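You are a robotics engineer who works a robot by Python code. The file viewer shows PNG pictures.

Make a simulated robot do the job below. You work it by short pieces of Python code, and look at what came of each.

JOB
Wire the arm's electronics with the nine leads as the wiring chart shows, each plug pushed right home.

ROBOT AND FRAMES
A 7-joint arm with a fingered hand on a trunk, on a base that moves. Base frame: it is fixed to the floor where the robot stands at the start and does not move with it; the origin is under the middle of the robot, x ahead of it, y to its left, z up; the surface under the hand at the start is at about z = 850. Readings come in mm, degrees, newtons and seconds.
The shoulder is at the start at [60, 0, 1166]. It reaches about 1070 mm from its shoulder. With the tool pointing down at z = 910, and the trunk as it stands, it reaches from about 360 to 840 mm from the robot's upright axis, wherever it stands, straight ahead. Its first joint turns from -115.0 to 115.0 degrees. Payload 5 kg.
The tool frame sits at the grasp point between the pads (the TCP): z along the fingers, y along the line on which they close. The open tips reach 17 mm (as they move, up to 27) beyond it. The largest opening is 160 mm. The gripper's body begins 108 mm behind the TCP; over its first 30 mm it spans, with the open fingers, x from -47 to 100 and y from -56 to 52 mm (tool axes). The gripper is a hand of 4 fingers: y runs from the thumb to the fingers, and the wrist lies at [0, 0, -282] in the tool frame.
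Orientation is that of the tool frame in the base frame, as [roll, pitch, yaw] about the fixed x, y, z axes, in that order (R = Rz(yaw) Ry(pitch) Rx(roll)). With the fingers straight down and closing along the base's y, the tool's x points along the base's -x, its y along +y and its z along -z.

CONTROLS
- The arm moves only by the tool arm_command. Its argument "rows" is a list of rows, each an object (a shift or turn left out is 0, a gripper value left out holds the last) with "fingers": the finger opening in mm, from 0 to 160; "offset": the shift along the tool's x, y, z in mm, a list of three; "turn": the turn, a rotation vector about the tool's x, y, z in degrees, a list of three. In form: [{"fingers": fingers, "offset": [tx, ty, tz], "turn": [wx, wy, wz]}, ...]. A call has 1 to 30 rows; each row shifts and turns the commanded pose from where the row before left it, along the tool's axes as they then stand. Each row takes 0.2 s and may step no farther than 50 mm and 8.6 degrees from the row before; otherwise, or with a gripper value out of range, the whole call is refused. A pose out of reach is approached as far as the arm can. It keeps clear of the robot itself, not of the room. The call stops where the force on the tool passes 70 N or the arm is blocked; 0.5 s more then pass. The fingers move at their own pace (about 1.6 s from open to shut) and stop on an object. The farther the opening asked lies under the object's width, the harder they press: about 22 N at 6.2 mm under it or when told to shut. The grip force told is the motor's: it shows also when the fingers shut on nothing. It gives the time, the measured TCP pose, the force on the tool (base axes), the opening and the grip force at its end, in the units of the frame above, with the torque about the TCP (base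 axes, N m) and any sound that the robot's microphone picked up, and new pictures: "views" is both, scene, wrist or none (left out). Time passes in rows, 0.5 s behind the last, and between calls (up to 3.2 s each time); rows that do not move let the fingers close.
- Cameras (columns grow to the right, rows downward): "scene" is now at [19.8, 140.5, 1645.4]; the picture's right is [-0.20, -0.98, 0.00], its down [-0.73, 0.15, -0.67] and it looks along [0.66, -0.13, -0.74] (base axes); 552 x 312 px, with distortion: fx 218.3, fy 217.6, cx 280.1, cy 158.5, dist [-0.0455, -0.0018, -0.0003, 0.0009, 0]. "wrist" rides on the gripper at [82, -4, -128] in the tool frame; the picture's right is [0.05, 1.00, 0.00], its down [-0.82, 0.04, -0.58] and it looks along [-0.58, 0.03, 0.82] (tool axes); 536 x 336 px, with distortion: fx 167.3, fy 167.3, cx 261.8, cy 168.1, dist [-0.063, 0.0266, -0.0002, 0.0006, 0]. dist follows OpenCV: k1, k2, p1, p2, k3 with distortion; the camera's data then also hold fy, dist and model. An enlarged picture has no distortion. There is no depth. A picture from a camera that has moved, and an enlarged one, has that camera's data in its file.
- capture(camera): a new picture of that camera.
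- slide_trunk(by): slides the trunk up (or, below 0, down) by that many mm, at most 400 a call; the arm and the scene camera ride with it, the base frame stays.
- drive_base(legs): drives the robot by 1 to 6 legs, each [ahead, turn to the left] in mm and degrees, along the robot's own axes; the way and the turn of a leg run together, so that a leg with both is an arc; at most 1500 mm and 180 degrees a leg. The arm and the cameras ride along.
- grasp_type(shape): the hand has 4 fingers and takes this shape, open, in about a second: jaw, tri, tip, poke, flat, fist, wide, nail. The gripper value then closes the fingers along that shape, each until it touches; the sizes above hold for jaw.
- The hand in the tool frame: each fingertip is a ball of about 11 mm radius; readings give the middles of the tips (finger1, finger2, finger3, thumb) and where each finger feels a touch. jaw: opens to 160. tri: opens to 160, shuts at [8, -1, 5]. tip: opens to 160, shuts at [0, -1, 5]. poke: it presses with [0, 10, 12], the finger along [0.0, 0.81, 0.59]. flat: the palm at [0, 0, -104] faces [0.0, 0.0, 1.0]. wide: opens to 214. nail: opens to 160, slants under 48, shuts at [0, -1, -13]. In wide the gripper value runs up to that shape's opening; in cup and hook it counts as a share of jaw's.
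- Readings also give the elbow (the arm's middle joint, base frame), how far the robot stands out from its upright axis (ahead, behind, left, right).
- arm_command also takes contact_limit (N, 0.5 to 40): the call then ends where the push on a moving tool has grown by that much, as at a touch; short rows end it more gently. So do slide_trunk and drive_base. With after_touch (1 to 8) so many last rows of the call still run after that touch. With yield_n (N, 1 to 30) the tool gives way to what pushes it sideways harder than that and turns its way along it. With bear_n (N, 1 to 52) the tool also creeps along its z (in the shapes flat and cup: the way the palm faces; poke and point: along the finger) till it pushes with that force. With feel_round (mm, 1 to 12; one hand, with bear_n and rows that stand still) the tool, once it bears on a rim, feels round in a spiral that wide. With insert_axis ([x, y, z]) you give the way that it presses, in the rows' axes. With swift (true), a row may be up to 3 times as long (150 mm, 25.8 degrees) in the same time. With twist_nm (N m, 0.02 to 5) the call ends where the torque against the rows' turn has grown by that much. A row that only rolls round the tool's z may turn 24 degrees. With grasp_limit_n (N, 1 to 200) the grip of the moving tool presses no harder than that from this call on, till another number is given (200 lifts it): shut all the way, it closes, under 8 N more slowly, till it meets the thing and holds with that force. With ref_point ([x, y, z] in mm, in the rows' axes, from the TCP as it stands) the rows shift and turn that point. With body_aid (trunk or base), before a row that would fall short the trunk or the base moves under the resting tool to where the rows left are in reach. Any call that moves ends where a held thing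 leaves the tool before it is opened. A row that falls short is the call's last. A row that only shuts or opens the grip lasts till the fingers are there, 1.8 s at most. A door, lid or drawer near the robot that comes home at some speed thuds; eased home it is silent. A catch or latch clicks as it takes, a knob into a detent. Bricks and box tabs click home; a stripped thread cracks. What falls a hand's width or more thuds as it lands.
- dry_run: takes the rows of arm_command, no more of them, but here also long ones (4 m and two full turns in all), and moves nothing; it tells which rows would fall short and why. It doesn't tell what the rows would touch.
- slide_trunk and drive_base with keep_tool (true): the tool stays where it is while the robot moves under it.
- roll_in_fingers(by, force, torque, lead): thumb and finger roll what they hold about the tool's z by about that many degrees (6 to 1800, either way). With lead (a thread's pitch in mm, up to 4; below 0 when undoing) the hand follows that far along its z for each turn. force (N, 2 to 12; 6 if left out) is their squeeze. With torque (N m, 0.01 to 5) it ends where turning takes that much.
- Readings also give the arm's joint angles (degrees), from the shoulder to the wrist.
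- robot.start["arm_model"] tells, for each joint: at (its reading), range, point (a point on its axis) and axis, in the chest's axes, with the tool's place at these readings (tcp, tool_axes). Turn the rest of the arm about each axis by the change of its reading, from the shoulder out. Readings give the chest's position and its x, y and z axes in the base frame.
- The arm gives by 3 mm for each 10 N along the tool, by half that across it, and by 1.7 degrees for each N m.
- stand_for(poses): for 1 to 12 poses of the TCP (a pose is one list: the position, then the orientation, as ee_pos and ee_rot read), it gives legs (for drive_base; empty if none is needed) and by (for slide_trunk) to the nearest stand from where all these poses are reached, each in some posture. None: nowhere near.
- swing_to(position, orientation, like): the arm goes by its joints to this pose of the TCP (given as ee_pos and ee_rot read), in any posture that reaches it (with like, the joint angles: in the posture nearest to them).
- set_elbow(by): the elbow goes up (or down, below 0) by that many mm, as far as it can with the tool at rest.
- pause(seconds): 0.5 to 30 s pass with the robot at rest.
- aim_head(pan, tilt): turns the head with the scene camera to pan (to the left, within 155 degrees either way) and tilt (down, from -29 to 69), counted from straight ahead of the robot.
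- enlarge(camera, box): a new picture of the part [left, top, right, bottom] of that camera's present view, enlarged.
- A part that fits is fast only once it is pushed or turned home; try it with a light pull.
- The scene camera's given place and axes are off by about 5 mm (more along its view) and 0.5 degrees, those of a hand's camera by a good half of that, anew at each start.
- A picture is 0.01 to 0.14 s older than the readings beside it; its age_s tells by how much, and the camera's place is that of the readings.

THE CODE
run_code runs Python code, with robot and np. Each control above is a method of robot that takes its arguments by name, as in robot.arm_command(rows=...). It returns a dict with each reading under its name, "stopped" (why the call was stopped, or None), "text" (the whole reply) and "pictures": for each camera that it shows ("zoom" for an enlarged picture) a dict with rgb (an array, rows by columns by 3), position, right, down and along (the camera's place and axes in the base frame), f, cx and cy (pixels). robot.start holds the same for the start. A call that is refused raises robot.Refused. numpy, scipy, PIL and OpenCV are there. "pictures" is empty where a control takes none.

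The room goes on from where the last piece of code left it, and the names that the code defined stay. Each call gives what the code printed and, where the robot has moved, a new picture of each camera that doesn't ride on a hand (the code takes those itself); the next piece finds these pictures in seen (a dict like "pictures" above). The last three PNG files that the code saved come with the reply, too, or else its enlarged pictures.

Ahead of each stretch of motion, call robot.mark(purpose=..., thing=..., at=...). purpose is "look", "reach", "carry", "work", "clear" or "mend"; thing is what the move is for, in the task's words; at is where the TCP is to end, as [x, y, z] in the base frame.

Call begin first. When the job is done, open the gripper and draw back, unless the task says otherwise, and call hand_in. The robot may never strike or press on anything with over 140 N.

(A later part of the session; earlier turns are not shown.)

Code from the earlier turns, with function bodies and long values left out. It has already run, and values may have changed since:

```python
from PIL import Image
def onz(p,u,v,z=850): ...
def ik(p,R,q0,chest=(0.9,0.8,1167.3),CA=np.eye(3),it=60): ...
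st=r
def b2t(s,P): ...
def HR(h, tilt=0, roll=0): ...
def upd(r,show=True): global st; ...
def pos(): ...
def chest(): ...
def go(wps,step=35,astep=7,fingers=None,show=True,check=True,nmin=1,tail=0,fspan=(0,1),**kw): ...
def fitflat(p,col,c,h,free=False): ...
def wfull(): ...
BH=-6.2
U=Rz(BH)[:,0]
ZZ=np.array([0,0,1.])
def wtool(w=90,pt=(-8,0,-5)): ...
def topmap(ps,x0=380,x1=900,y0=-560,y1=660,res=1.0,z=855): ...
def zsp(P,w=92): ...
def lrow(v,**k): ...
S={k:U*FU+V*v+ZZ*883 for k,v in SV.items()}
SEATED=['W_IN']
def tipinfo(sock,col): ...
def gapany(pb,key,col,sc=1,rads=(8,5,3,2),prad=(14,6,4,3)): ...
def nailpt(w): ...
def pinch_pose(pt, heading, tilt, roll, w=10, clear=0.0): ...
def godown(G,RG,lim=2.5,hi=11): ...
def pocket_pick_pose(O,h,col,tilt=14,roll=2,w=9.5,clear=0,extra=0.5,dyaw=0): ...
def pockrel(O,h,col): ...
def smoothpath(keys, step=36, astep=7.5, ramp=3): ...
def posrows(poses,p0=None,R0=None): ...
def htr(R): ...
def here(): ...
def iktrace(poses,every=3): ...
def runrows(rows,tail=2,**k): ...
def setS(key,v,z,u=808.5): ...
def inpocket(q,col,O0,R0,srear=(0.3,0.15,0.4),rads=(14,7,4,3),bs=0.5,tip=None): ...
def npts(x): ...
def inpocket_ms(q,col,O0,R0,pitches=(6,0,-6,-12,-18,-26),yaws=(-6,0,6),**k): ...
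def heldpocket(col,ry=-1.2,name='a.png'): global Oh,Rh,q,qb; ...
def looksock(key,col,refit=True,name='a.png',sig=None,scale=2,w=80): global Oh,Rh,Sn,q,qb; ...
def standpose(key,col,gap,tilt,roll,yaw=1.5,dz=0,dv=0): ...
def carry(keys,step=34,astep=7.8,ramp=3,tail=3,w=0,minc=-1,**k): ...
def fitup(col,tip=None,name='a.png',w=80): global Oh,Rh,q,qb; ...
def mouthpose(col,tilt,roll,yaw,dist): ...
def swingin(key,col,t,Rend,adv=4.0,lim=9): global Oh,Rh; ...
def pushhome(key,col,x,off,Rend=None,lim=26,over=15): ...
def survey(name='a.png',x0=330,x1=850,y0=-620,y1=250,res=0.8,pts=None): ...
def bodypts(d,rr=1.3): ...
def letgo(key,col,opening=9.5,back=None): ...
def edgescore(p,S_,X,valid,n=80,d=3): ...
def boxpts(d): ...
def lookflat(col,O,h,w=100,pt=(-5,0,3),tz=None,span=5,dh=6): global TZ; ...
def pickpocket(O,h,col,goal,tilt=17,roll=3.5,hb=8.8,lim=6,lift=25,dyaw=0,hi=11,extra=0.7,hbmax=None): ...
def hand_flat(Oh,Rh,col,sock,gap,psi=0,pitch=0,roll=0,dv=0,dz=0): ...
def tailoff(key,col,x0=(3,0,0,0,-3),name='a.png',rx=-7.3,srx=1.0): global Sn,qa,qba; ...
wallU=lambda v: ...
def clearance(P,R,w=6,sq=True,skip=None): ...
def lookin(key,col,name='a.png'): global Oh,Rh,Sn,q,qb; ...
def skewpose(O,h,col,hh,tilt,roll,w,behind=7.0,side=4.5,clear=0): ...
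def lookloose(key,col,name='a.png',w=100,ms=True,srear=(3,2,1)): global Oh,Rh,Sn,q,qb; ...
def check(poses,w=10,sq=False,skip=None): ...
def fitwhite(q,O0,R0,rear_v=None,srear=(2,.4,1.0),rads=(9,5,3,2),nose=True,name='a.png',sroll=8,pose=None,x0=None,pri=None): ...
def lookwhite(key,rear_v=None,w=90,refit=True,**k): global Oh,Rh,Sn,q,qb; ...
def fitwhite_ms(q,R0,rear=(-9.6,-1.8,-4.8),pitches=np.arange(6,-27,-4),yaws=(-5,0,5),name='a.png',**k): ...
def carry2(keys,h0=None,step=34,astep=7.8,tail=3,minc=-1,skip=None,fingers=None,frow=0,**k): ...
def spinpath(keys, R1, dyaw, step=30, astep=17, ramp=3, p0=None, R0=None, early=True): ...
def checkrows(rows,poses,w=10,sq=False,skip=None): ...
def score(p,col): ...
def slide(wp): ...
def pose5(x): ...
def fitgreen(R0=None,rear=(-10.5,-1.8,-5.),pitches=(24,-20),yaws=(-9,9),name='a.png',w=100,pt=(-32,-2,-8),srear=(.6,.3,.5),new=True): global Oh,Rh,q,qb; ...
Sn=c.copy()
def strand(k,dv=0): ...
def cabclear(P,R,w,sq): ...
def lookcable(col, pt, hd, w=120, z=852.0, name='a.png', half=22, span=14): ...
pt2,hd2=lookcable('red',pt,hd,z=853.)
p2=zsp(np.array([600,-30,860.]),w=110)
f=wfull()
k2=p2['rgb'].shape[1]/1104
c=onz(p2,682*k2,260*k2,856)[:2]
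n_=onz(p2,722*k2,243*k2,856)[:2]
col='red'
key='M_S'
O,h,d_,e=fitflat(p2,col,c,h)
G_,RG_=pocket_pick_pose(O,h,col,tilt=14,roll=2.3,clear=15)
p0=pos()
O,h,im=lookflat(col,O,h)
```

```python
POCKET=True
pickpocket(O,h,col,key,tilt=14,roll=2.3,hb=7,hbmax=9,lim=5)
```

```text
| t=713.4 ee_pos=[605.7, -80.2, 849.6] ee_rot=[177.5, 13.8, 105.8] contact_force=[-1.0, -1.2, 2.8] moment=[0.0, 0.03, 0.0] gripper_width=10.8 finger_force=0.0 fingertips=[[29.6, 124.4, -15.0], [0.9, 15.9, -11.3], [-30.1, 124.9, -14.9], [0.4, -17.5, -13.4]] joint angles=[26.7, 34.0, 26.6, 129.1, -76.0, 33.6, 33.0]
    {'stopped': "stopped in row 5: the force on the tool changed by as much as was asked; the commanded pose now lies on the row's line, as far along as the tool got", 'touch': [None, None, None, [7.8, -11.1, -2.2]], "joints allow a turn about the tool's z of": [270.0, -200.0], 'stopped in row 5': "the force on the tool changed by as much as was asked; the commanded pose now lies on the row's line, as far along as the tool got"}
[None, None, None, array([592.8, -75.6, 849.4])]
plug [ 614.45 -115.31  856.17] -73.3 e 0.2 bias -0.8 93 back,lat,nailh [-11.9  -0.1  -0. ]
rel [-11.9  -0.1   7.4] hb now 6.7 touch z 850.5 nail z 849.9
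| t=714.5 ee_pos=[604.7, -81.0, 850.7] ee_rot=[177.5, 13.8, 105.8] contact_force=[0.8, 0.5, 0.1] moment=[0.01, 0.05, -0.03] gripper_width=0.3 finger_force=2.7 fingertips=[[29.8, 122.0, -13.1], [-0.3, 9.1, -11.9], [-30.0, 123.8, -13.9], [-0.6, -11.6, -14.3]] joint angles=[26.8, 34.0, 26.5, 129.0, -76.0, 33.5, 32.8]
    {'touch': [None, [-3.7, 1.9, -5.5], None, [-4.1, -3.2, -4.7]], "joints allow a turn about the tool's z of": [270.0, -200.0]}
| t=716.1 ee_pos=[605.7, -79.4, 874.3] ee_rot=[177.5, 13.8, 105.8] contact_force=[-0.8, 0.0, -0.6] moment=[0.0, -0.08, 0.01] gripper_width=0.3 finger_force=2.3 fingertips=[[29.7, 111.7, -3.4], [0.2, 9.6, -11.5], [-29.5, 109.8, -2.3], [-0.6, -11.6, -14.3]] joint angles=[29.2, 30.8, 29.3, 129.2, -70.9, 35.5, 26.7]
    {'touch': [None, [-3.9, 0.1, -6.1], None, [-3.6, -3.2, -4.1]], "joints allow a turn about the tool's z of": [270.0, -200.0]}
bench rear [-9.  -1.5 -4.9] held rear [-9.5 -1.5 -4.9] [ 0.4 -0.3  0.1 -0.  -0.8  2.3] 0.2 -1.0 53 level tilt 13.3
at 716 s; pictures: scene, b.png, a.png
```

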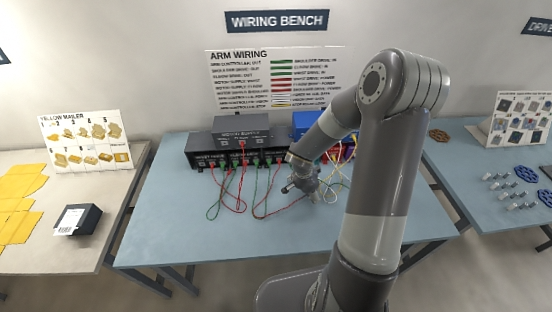

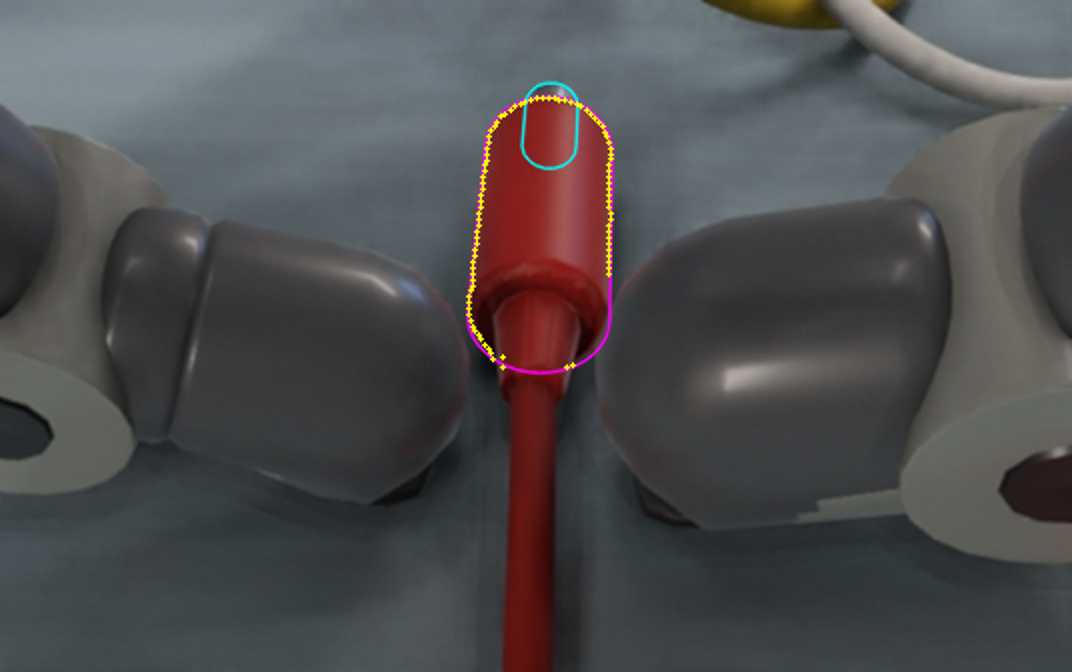

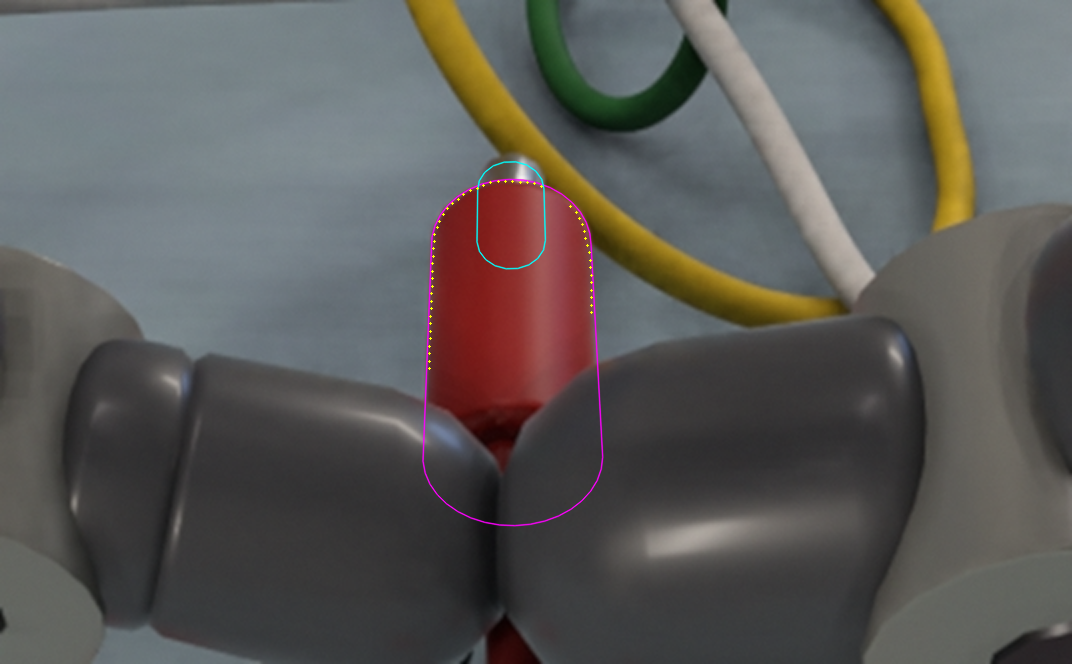

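```python
S['M_S'][2]=1010.3;S['M_W'][2]=1010.3;S['BUS'][2]=1009.5
Pst,Rst=standpose(key,col,17,10,2.3,dz=-3)
p0=pos()
r=carry2([(p0+[0,15,45],-65,13,3),((625,20,985),-30,11,3),(Pst-U*70+ZZ*8,BH+0.5,10,2.3),(Pst,BH+1.5,10,2.3)],step=30,astep=6.5,tail=3)
t=looksock(key,col)
f=wfull();Image.fromarray(f['rgb']).resize((1072,672),Image.LANCZOS).save('b.png')
```

```text
0 [605. -78. 882.] [ 30.  29.  31. 130. -70.  36.  24.] 0.0
5 [616. -19. 955.] [ 42.  21.  48. 130. -55.  38. -12.] 0.0
10 [ 667.   70. 1001.] [ 41.  27.  60. 119. -53.  49. -46.] 0.0
15 [ 761.   92. 1003.] [ 32.  39.  55. 101. -59.  60. -60.] 0.0
16 every row is in reach {}
| t=720.1 ee_pos=[763.8, 90.6, 1001.3] ee_rot=[177.6, 9.7, 174.7] contact_force=[-0.1, 0.3, -1.2] moment=[0.01, 0.03, 0.01] gripper_width=0.3 finger_force=2.9 fingertips=[[29.0, 109.6, -3.0], [-0.5, 8.3, -12.3], [-30.5, 109.3, -3.2], [-0.6, -11.6, -14.3]] joint angles=[31.4, 40.1, 54.9, 100.1, -59.8, 60.2, -60.4]
    {'mean force': [-0.3, -0.09, -0.13], 'touch': [None, [-4.1, 0.7, -5.0], None, [-3.7, -2.4, -5.6]], "joints allow a turn about the tool's z of": [360.0, -110.0]}
in-hand change [  0.1  -0.4  -0.2   0.  -26.3  -7.3] e 0.51 bias -0.4 68 level tilt -13.3
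socket [ 806.3  174.4 1008.7] 61 0.09
tip u,v,z [-15.4  -5.2  13.3] yaw,pitch,roll [ -3.2 -22.9  -0.6] F [-0.1  0.3 -1.2]
at 720 s; pictures: scene, a.png, b.png
```

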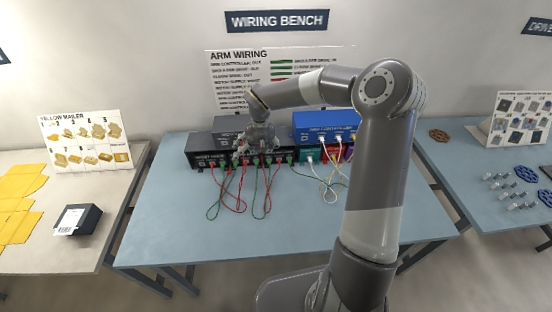

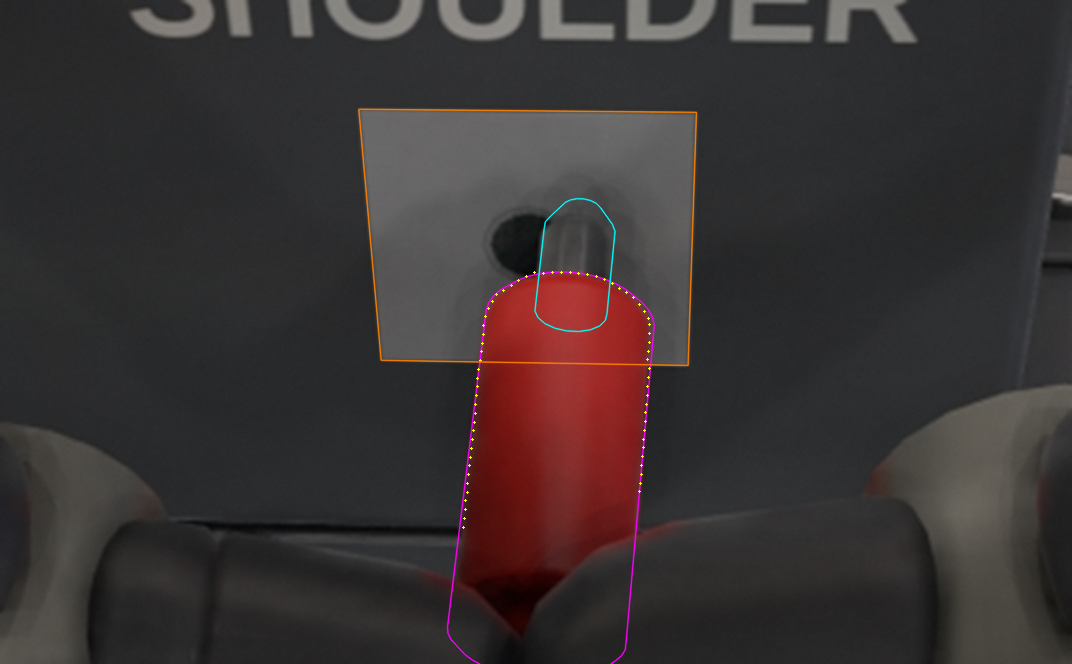

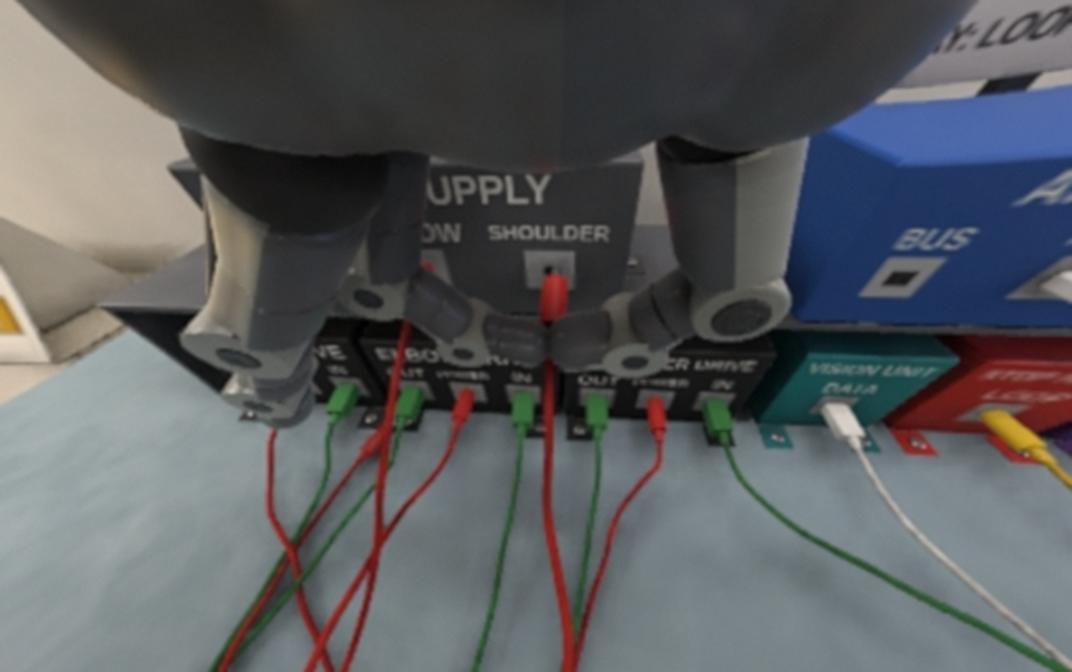

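```python
fitup(col);t=tipinfo(Sn,col)
for tl,ya in [(3,1),(3,4),(0,4),(0,5)]:
    P_,R_=mouthpose(col,tl,2.3,ya,3);print(tl,ya,P_.round(1),clearance(P_,R_,0,'now'))
```

```text
rear [-9.3 -2.3 -6. ] [ 1.4 -0.4  0.2 -0.  -1.3 -1.7] 0.22 -0.4 69 level tilt -9.3
tip u,v,z [-14.8  -4.8  12.2] yaw,pitch,roll [ -1.5 -18.9   2.7] F [-0.1  0.3 -1.2]
3 1 [773.7  94.6 994.7] {}
3 4 [773.3  92.3 994.7] {}
0 4 [772.6  92.2 997. ] {}
0 5 [772.5  91.4 997. ] {}
at 720 s; pictures: a.png
```

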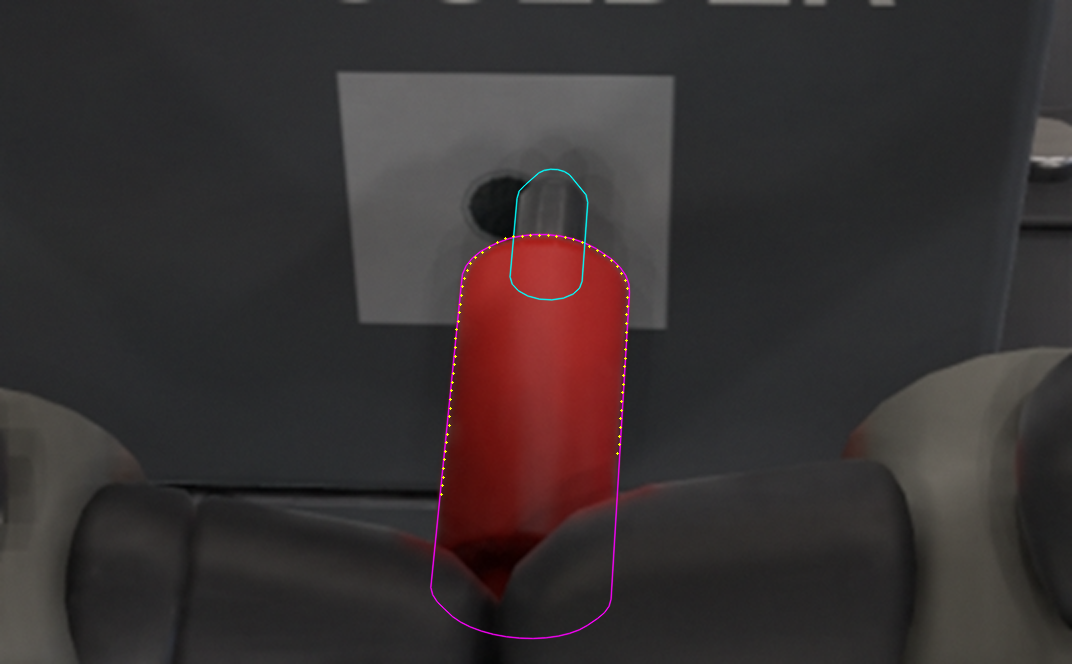

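```python
P_,R_=mouthpose(col,2,2.3,3.5,3)
robot.mark(purpose='work',thing='red plug into MOTOR SUPPLY SHOULDER',at=[float(v) for v in P_+U*13+ZZ*8])
r=go([(P_-U*4+ZZ*1,R_),(P_,R_)],step=4,astep=2.5,tail=1,contact_limit=4,check=False)
t=lookin(key,col)
```

```text
| t=721.8 ee_pos=[773.5, 92.8, 995.9] ee_rot=[177.7, 2.3, 177.3] contact_force=[-0.3, -0.4, -0.7] moment=[-0.02, -0.01, -0.01] gripper_width=0.3 finger_force=3.5 fingertips=[[29.0, 109.6, -3.0], [-0.5, 8.3, -12.3], [-30.5, 109.3, -3.2], [-0.6, -11.6, -14.3]] joint angles=[27.8, 45.6, 53.2, 90.6, -58.9, 71.6, -72.3]
    {'touch': [None, [-4.0, 0.6, -5.1], None, [-4.0, -3.0, -5.5]], "joints allow a turn about the tool's z of": [360.0, -100.0]}
[ 0.2 -0.  -0.1 -0.   0.4  0.1] 0.27 -0.4 69 rear tool [-9.6 -2.4 -5.9]
[ 807.3  174.5 1010. ] 61 rear [ 768.2  173.7 1002.5]
tip u,v,z [-2.8  0.1 -0.3] yaw,pitch,roll [  1.3 -11.3   2.7] F [-0.3 -0.4 -0.7]
at 722 s; pictures: scene, a.png, b.png
```

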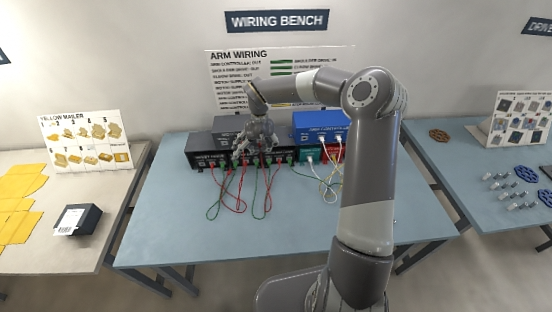

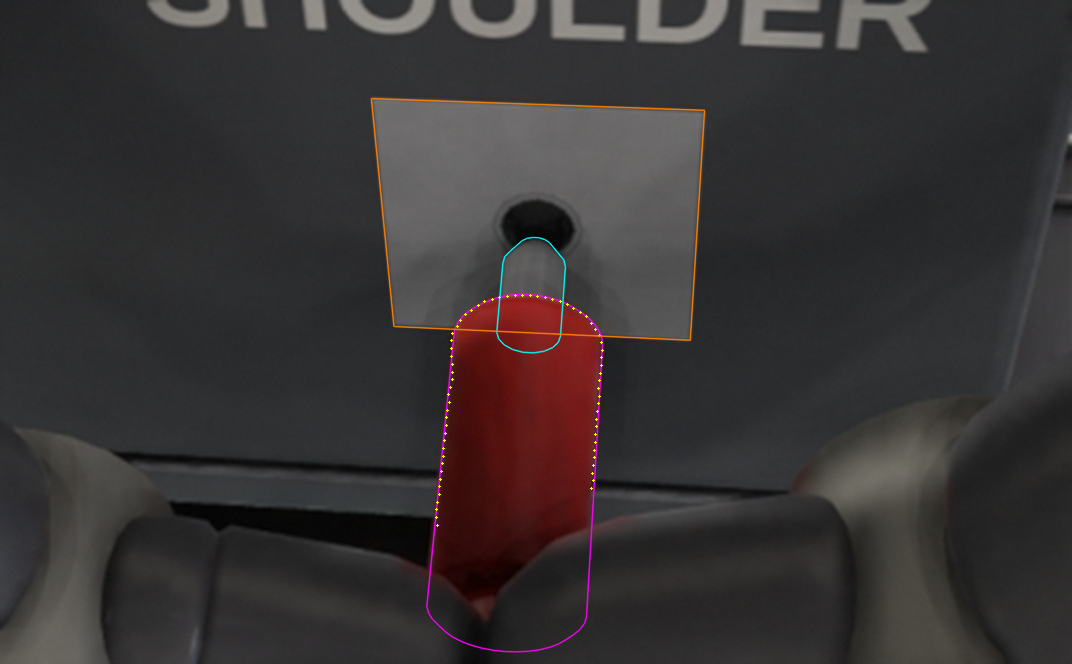

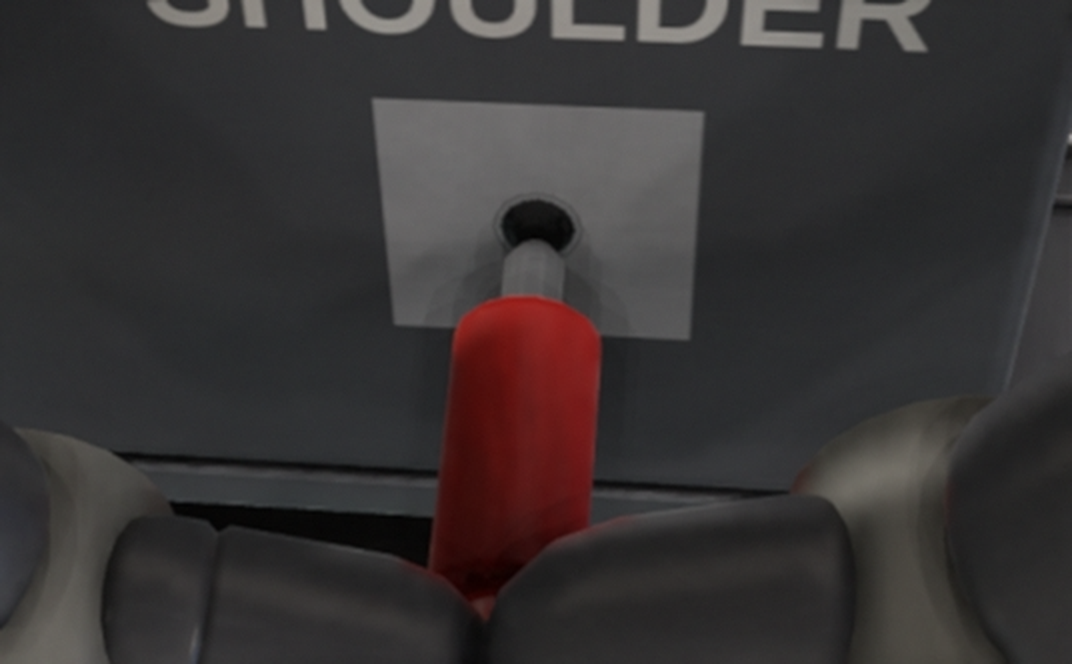

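```python
t=swingin(key,col,t,HR(BH+4,9,2.3))
x,off=tailoff(key,col,rx=-10,srx=1.5)
```

```text
| t=724.1 ee_pos=[779.4, 94.9, 1002.9] ee_rot=[177.8, 8.5, 177.7] contact_force=[-5.6, -0.1, -2.2] moment=[-0.03, 0.06, -0.03] gripper_width=0.3 finger_force=4.9 fingertips=[[30.2, 101.1, 2.1], [-0.5, 8.3, -12.3], [-30.5, 100.5, 2.0], [-0.6, -11.6, -14.3]] joint angles=[29.4, 42.5, 54.0, 95.5, -59.8, 63.6, -66.6]
    {'mean force': [-5.48, 0.57, -1.1], 'touch': [None, [-4.7, 1.3, -5.6], None, [-6.2, -2.2, -2.8]], "joints allow a turn about the tool's z of": [360.0, -110.0]}
[-0.1 -0.5 -0.5  0.   0.7 -0.5] 0.17 -0.1 59 rear tool [-9.4 -2.9 -5.5]
[ 807.1  175.  1009. ] 61 rear [ 772.6  175.5 1008.9]
tip u,v,z [2.5 0.2 0.2] yaw,pitch,roll [-0.5 -0.4  0. ] F [-5.6 -0.7 -2.2]
socket [ 807.3  175.  1009. ] 61 0.1
depth,v,z,yaw,pitch,roll [ 3.4  0.2  0.  -1.2 -4.1  0. ] 0.14 59 rear tool [-10.2  -2.7  -3. ] tail off [-33.5   0.9  -2.4] balls [-44.7   0.4   5.6]
at 724 s; pictures: scene, b.png, a.png
```

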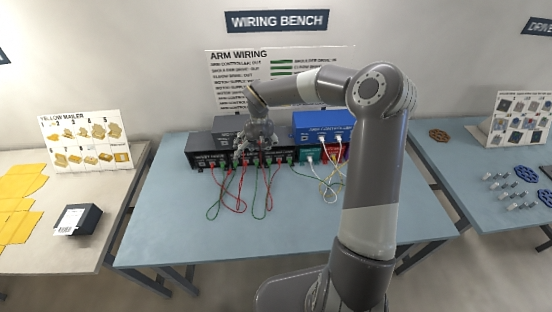

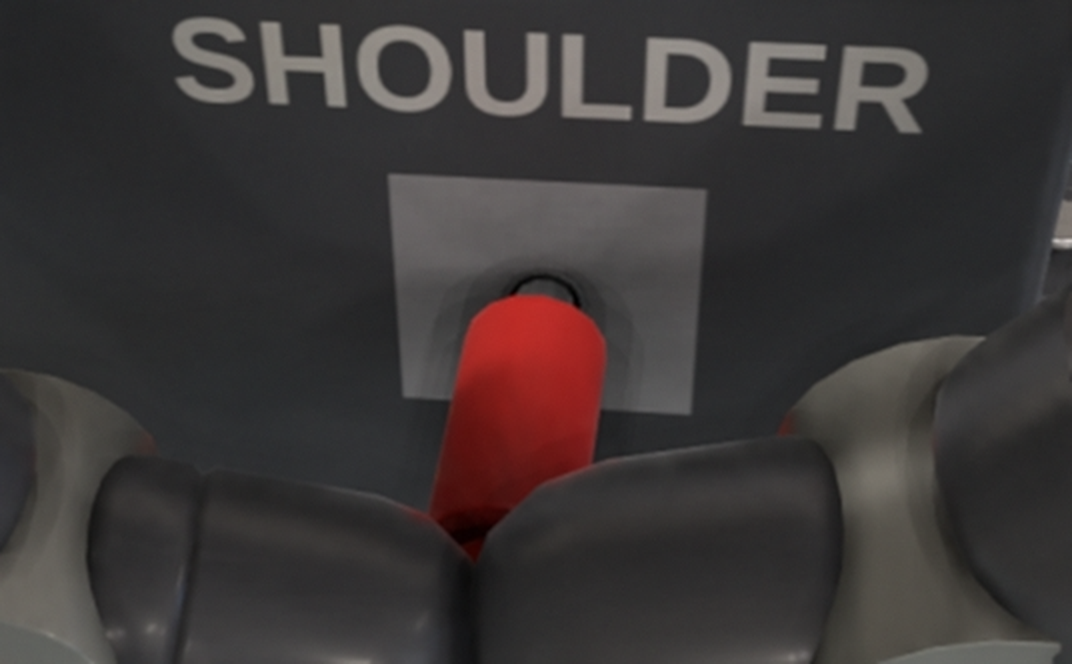

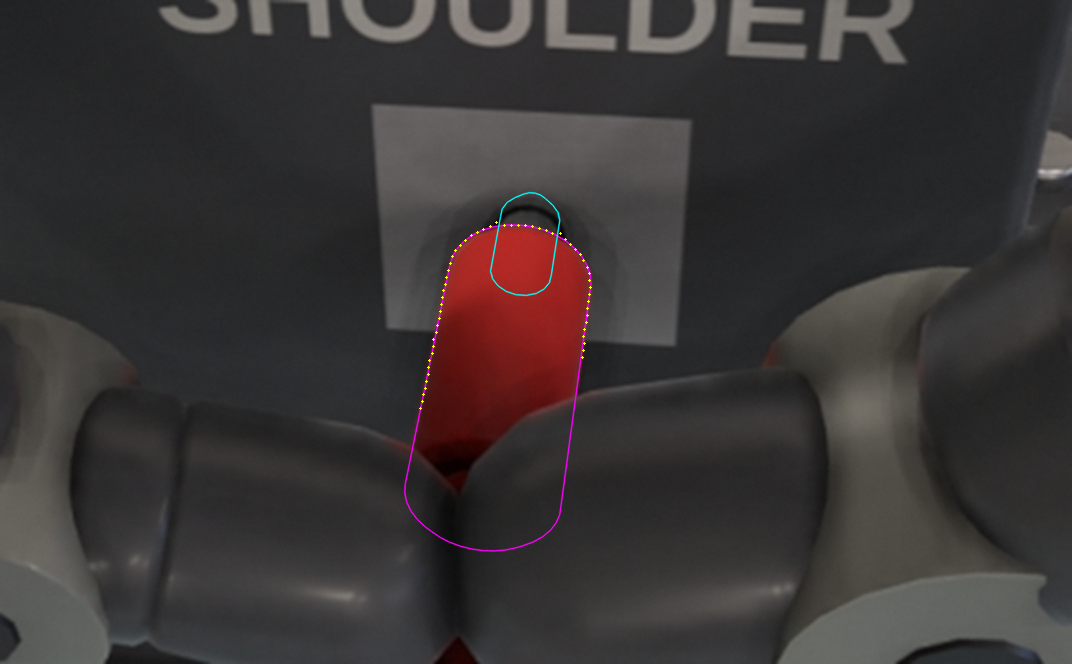

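```python
Rend=HR(BH+4,9,2.3);print(clearance(pos()+U*9,Rend,0,'now'))
hd_=pushhome(key,col,x,np.array([0,0.7,-0.9]),Rend,lim=20,over=17);print(hd_)
```

```text
{'F-:box': 2.2, 'F-n:box': 2.7}
| t=727.5 ee_pos=[787.8, 92.2, 1003.4] ee_rot=[178.0, 8.6, 177.3] contact_force=[-8.2, 0.4, 0.2] moment=[0.02, 0.0, -0.04] gripper_width=0.3 finger_force=5.0 fingertips=[[30.2, 101.1, 2.1], [-0.5, 9.1, -12.5], [-30.5, 100.5, 2.0], [0.2, -13.3, -12.8]] joint angles=[28.4, 43.3, 53.0, 93.6, -59.9, 64.2, -67.2]
    {'stopped': "stopped in row 14: the force on the tool changed by as much as was asked; the commanded pose now lies on the row's line, as far along as the tool got", 'touch': [None, [-3.2, 0.9, -3.8], None, [-6.7, -4.7, -3.1]], "joints allow a turn about the tool's z of": [360.0, -110.0], 'heard': 'snap', 'stopped in row 14': "the force on the tool changed by as much as was asked; the commanded pose now lies on the row's line, as far along as the tool got"}
socket [ 806.3  173.3 1009. ] 60 0.1
seat: gap 1.2 yaw 1.2 pitch -0.2 dv 0.1 roll -0.0 e 0.31 56
[None, array([ 775. ,  176.7, 1006.2]), None, array([ 778.9,  171.3, 1005.8])] balls [-35.3  -0.1   5.3]
snap
at 727 s; pictures: scene, b.png
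```

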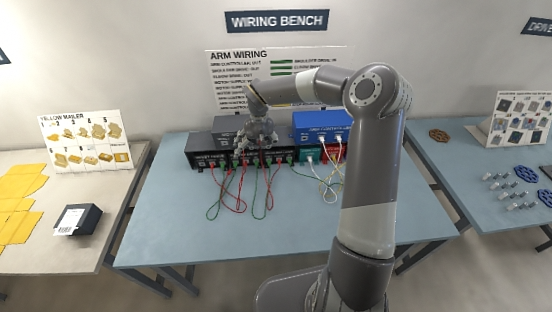

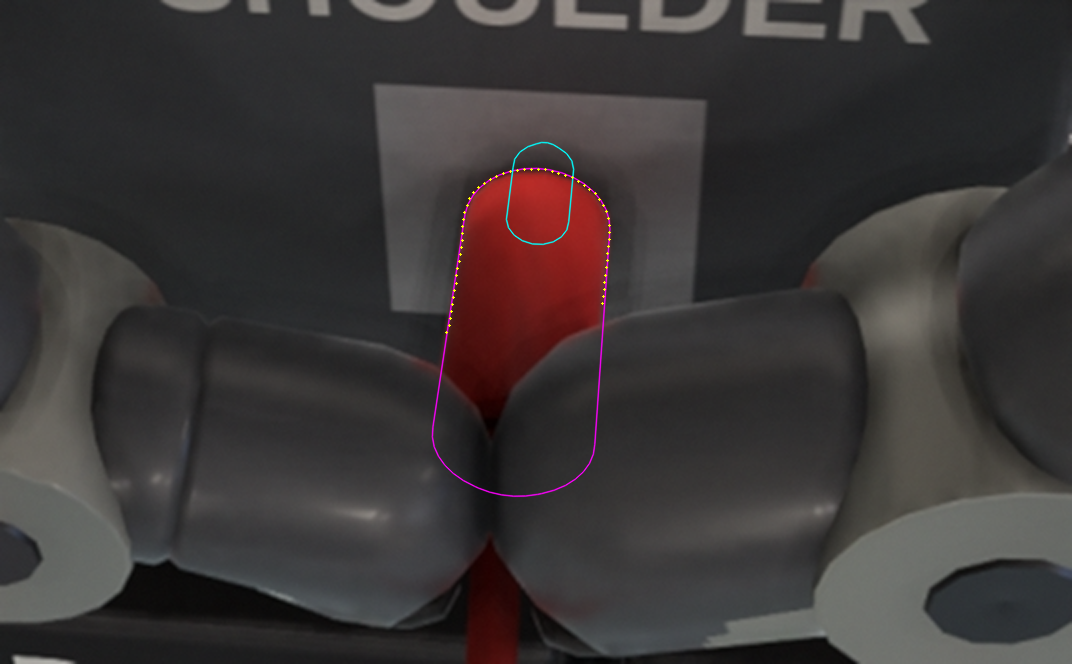

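```python
letgo(key,col,back=5.6);SEATED.append('M_S')
qa,qba=wtool(w=56,pt=tuple(b2t(st,S[key]-U*12)));im=gapany(qba,key,col,sc=2,prad=(25,8,4,3),rads=(14,8,5,3));Image.fromarray(im).save('a.png')
f=wfull();Image.fromarray(f['rgb']).resize((1072,672),Image.LANCZOS).save('b.png')
p2=zsp(np.array([700,200,880.]),w=130);Image.fromarray(p2['rgb']).resize((1104,624),Image.LANCZOS).save('c.png')
```

```text
pull 1.8 N None
M_S plate [ 808.1  174.5 1008.7] 61 gap 1.1 yaw 2.0 pitch -0.9 dv -0.0 0.37 89
at 730 s; pictures: scene, a.png, b.png, c.png
```

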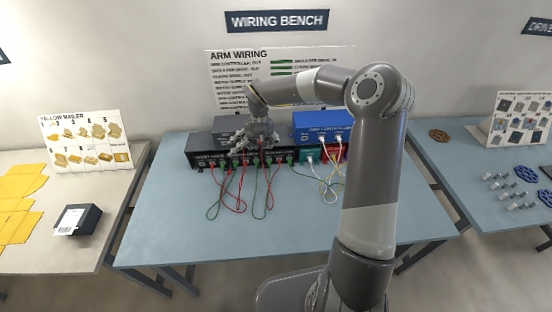

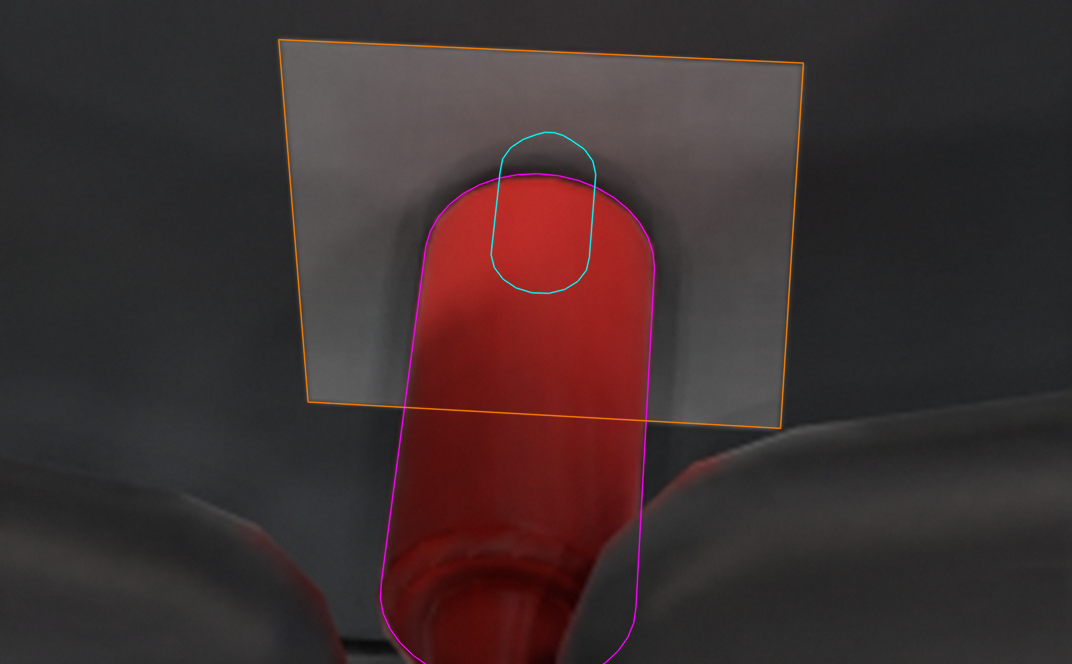

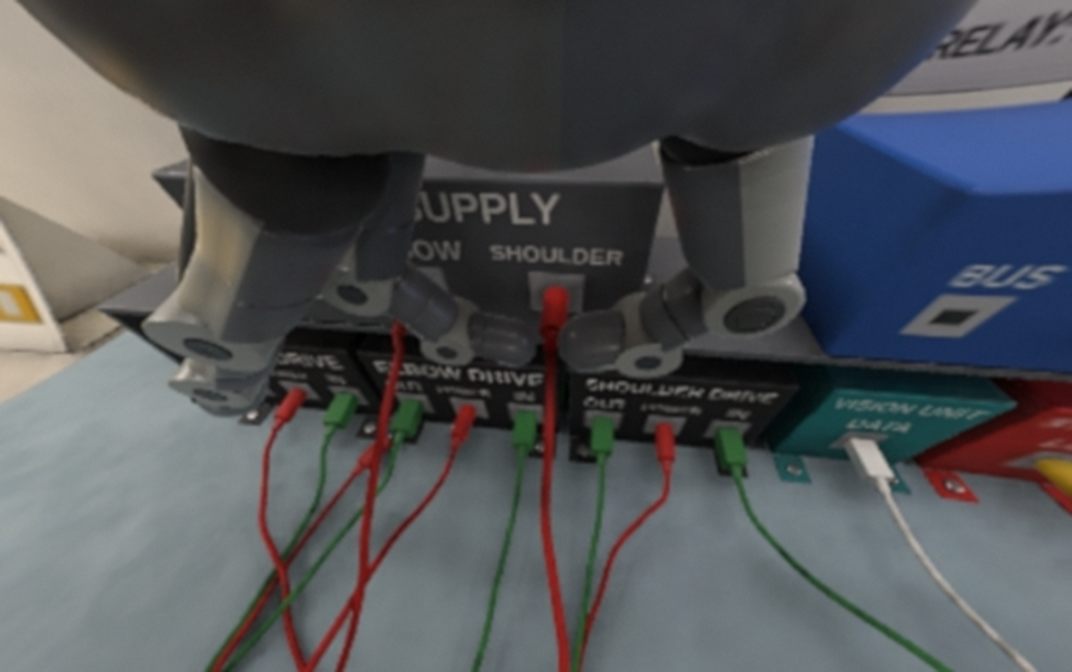

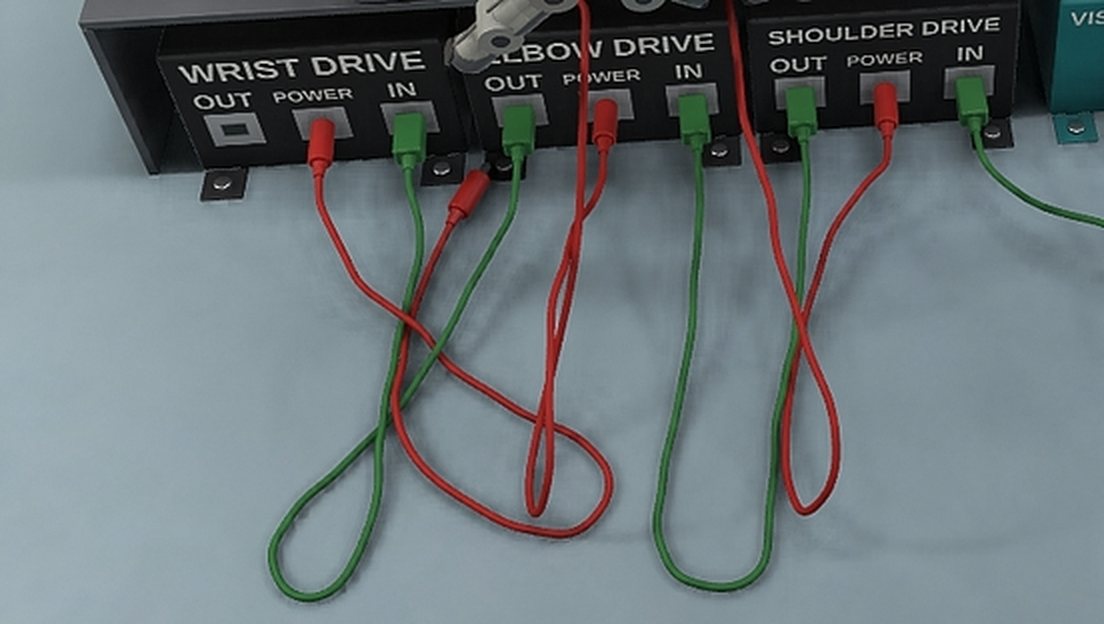

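```python
ims=[];raws=[]
for k,c_ in (('W_PWR','red'),('W_IN','green'),('E_OUT','green'),('E_PWR','red'),('E_IN','green'),('S_OUT','green'),('S_PWR','red'),('S_IN','green'),('V_DATA','white')):
    qa,qba=wtool(w=44,pt=tuple(b2t(st,S[k]-U*10)));raws.append(qba['rgb'])
    try: ims.append(gapany(qba,k,c_,prad=(25,8,4,3),rads=(14,8,5,3)))
    except Exception as e: print(k,e);ims.append(qba['rgb'])
grid=lambda L,n=3:np.vstack([np.hstack((L+[L[0]*0]*n)[i:i+n]) for i in range(0,len(L),n)])
Image.fromarray(grid(raws)).save('a.png')
qa,qba=wtool(w=200,pt=tuple(b2t(st,np.array([700,265,852.]))));Image.fromarray(qba['rgb']).resize((1072,672),Image.LANCZOS).save('b.png')
p2=zsp(np.array([690,255,860.]),w=92);im,tp=topmap([p2],x0=520,x1=860,y0=100,y1=400,res=0.4,z=852);Image.fromarray(im).save('c.png')
```

```text
W_PWR plate [808.8 401.6 886.5] 56 gap 0.8 yaw 4.9 pitch -0.4 dv -0.0 0.37 109
W_IN plate [808.8 354.6 886. ] 54 gap 0.9 yaw 3.9 pitch -0.4 dv -0.2 0.66 110
E_OUT plate [809.1 294.9 884.9] 56 gap 0.5 yaw 0.8 pitch -0.0 dv 0.1 0.64 110
E_PWR plate [808.4 246.9 885.5] 61 gap -0.1 yaw -2.2 pitch 0.8 dv 0.4 0.31 109
E_IN plate [808.3 199.4 885.2] 61 gap 1.2 yaw 3.1 pitch 0.5 dv -0.2 0.6 111
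S_OUT plate [808.3 139.  884.5] 61 gap 0.5 yaw -1.1 pitch 0.6 dv 0.1 0.86 102
S_PWR plate [807.6  91.5 885.2] 61 gap 1.0 yaw -2.9 pitch 0.3 dv 0.2 0.4 110
S_IN plate [806.1  44.9 887. ] 58 gap 0.7 yaw -1.9 pitch 0.4 dv 0.3 0.78 110
V_DATA plate [806.  -51.9 886.2] 54 gap 0.4 yaw -2.2 pitch -0.4 dv 0.3 0.33 102
at 730 s; pictures: a.png, b.png, c.png
```

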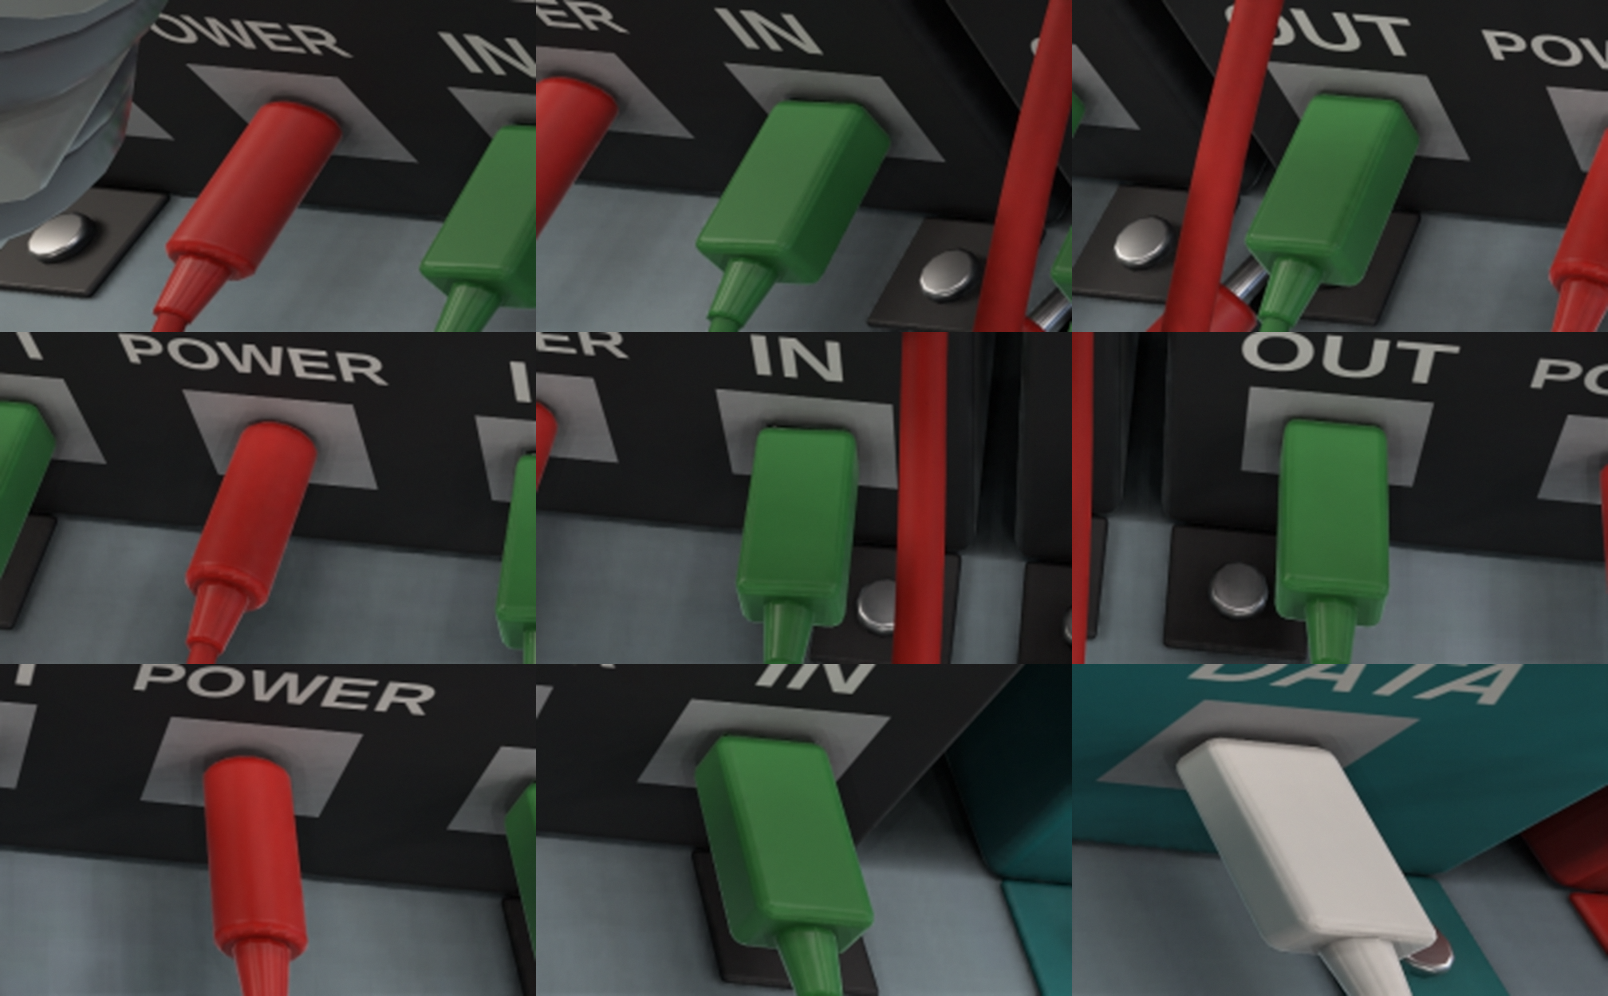

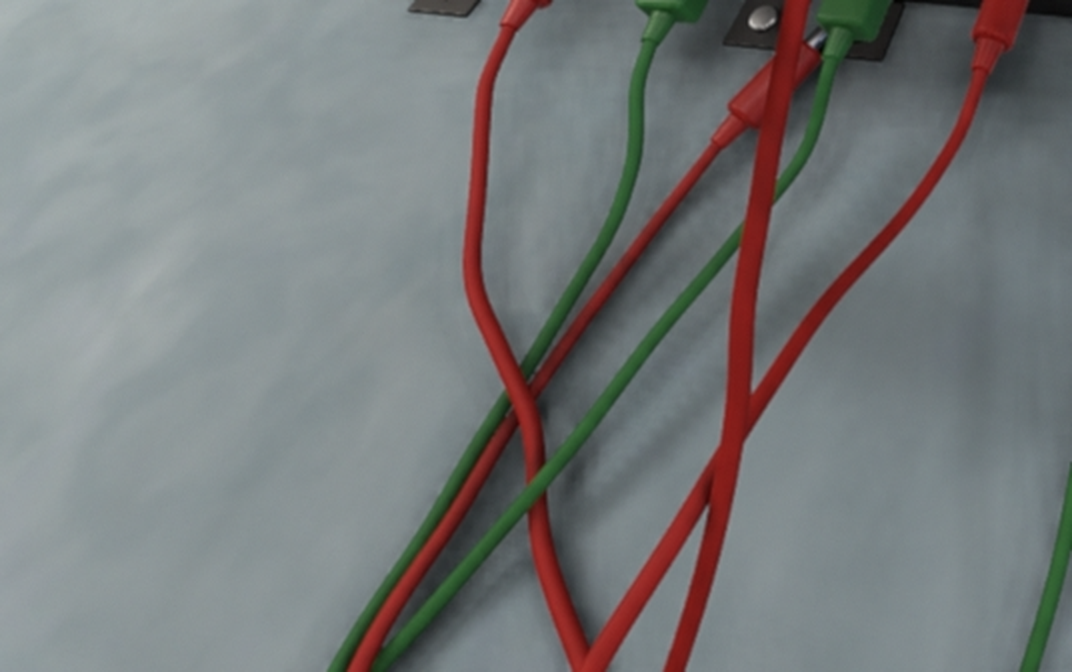

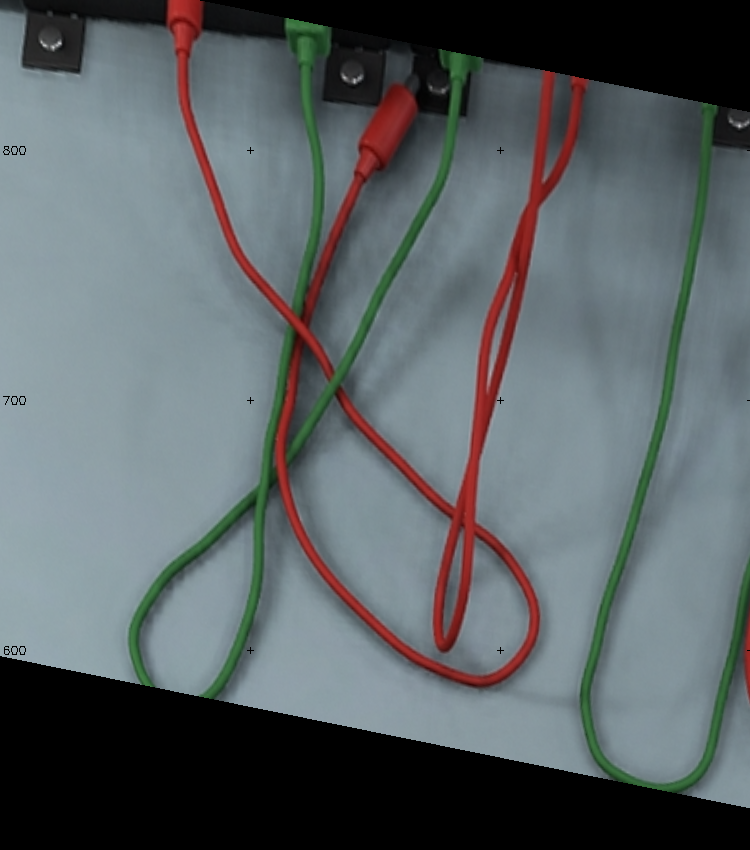

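```python
pt=np.array([633,268.]);hd=30
G_,RG_=pinch_pose(pt,hd,4,4.5,w=10,clear=18)
q0=np.array(st['joint angles'],float)
for P_,h,t in [(G_,30,4),((600,300,868),55,4),((530,285,868),70,2),((490,205,865),72,0)]:
    q_,e=ik(np.array(P_,float),HR(h,t,5),q0,**chest());q0=q_;print(P_,h,t,q_.round(),round(e,1))
robot.mark(purpose='reach',thing='red lead of WRIST POWER, to draw its free plug away from the box',at=[float(v) for v in G_-ZZ*18])
p0=pos()
r=carry2([(p0-U*14+ZZ*24,BH+4,9,2.3),((715,170,1055),5,7,3),((645,292,1000),22,5,4),((628,290,910),30,4,4.5),(G_,hd,4,4.5)],step=36,astep=7.5,tail=2,skip='M_S')
f=wfull();Image.fromarray(f['rgb']).resize((1072,672),Image.LANCZOS).save('b.png')
pt2,hd2=lookcable('red',pt,hd,z=852.5);print(pt2,hd2)
p2=zsp(np.array([650,230,880.]),w=110);Image.fromarray(p2['rgb']).resize((1104,624),Image.LANCZOS).save('c.png')
```

```text
[632.98 269.88 867.5 ] 30 4 [ 14.  52.  53. 109. -68.  50. -64.] 0.0
(600, 300, 868) 55 4 [ 12.  55.  57. 109. -70.  54. -86.] 0.0
(530, 285, 868) 70 2 [ 13.  52.  59. 119. -71.  54. -93.] 0.0
(490, 205, 865) 72 0 [ 23.  47.  60. 131. -72.  50. -94.] 0.0
0 [ 780.   92. 1011.] [ 30.  42.  54.  95. -59.  64. -67.] 0.0
5 [ 696.  204. 1038.] [ 26.  37.  62. 103. -56.  66. -68.] 0.0
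10 [631. 288. 918.] [ 13.  48.  57. 108. -64.  56. -66.] 0.0
13 [633. 270. 867.] [ 13.  52.  53. 109. -68.  50. -64.] 0.0
14 every row is in reach {}
| t=733.2 ee_pos=[630.6, 270.2, 867.7] ee_rot=[175.4, 4.3, -150.0] contact_force=[0.0, 0.5, -0.7] moment=[-0.02, -0.03, 0.03] gripper_width=8.8 finger_force=0.1 fingertips=[[28.9, 124.8, -15.1], [0.5, 14.9, -10.9], [-30.1, 125.1, -15.0], [0.6, -17.0, -13.7]] joint angles=[12.8, 51.2, 52.3, 109.7, -66.9, 49.4, -64.2]
    {'mean force': [0.13, 0.22, 0.17], "joints allow a turn about the tool's z of": [350.0, -110.0]}
cable lat 2.9 dh 4.2 n 30 range -34.0 42.0
[631.53 270.55] 34.23209428049445
at 733 s; pictures: scene, b.png, a.png, c.png
```

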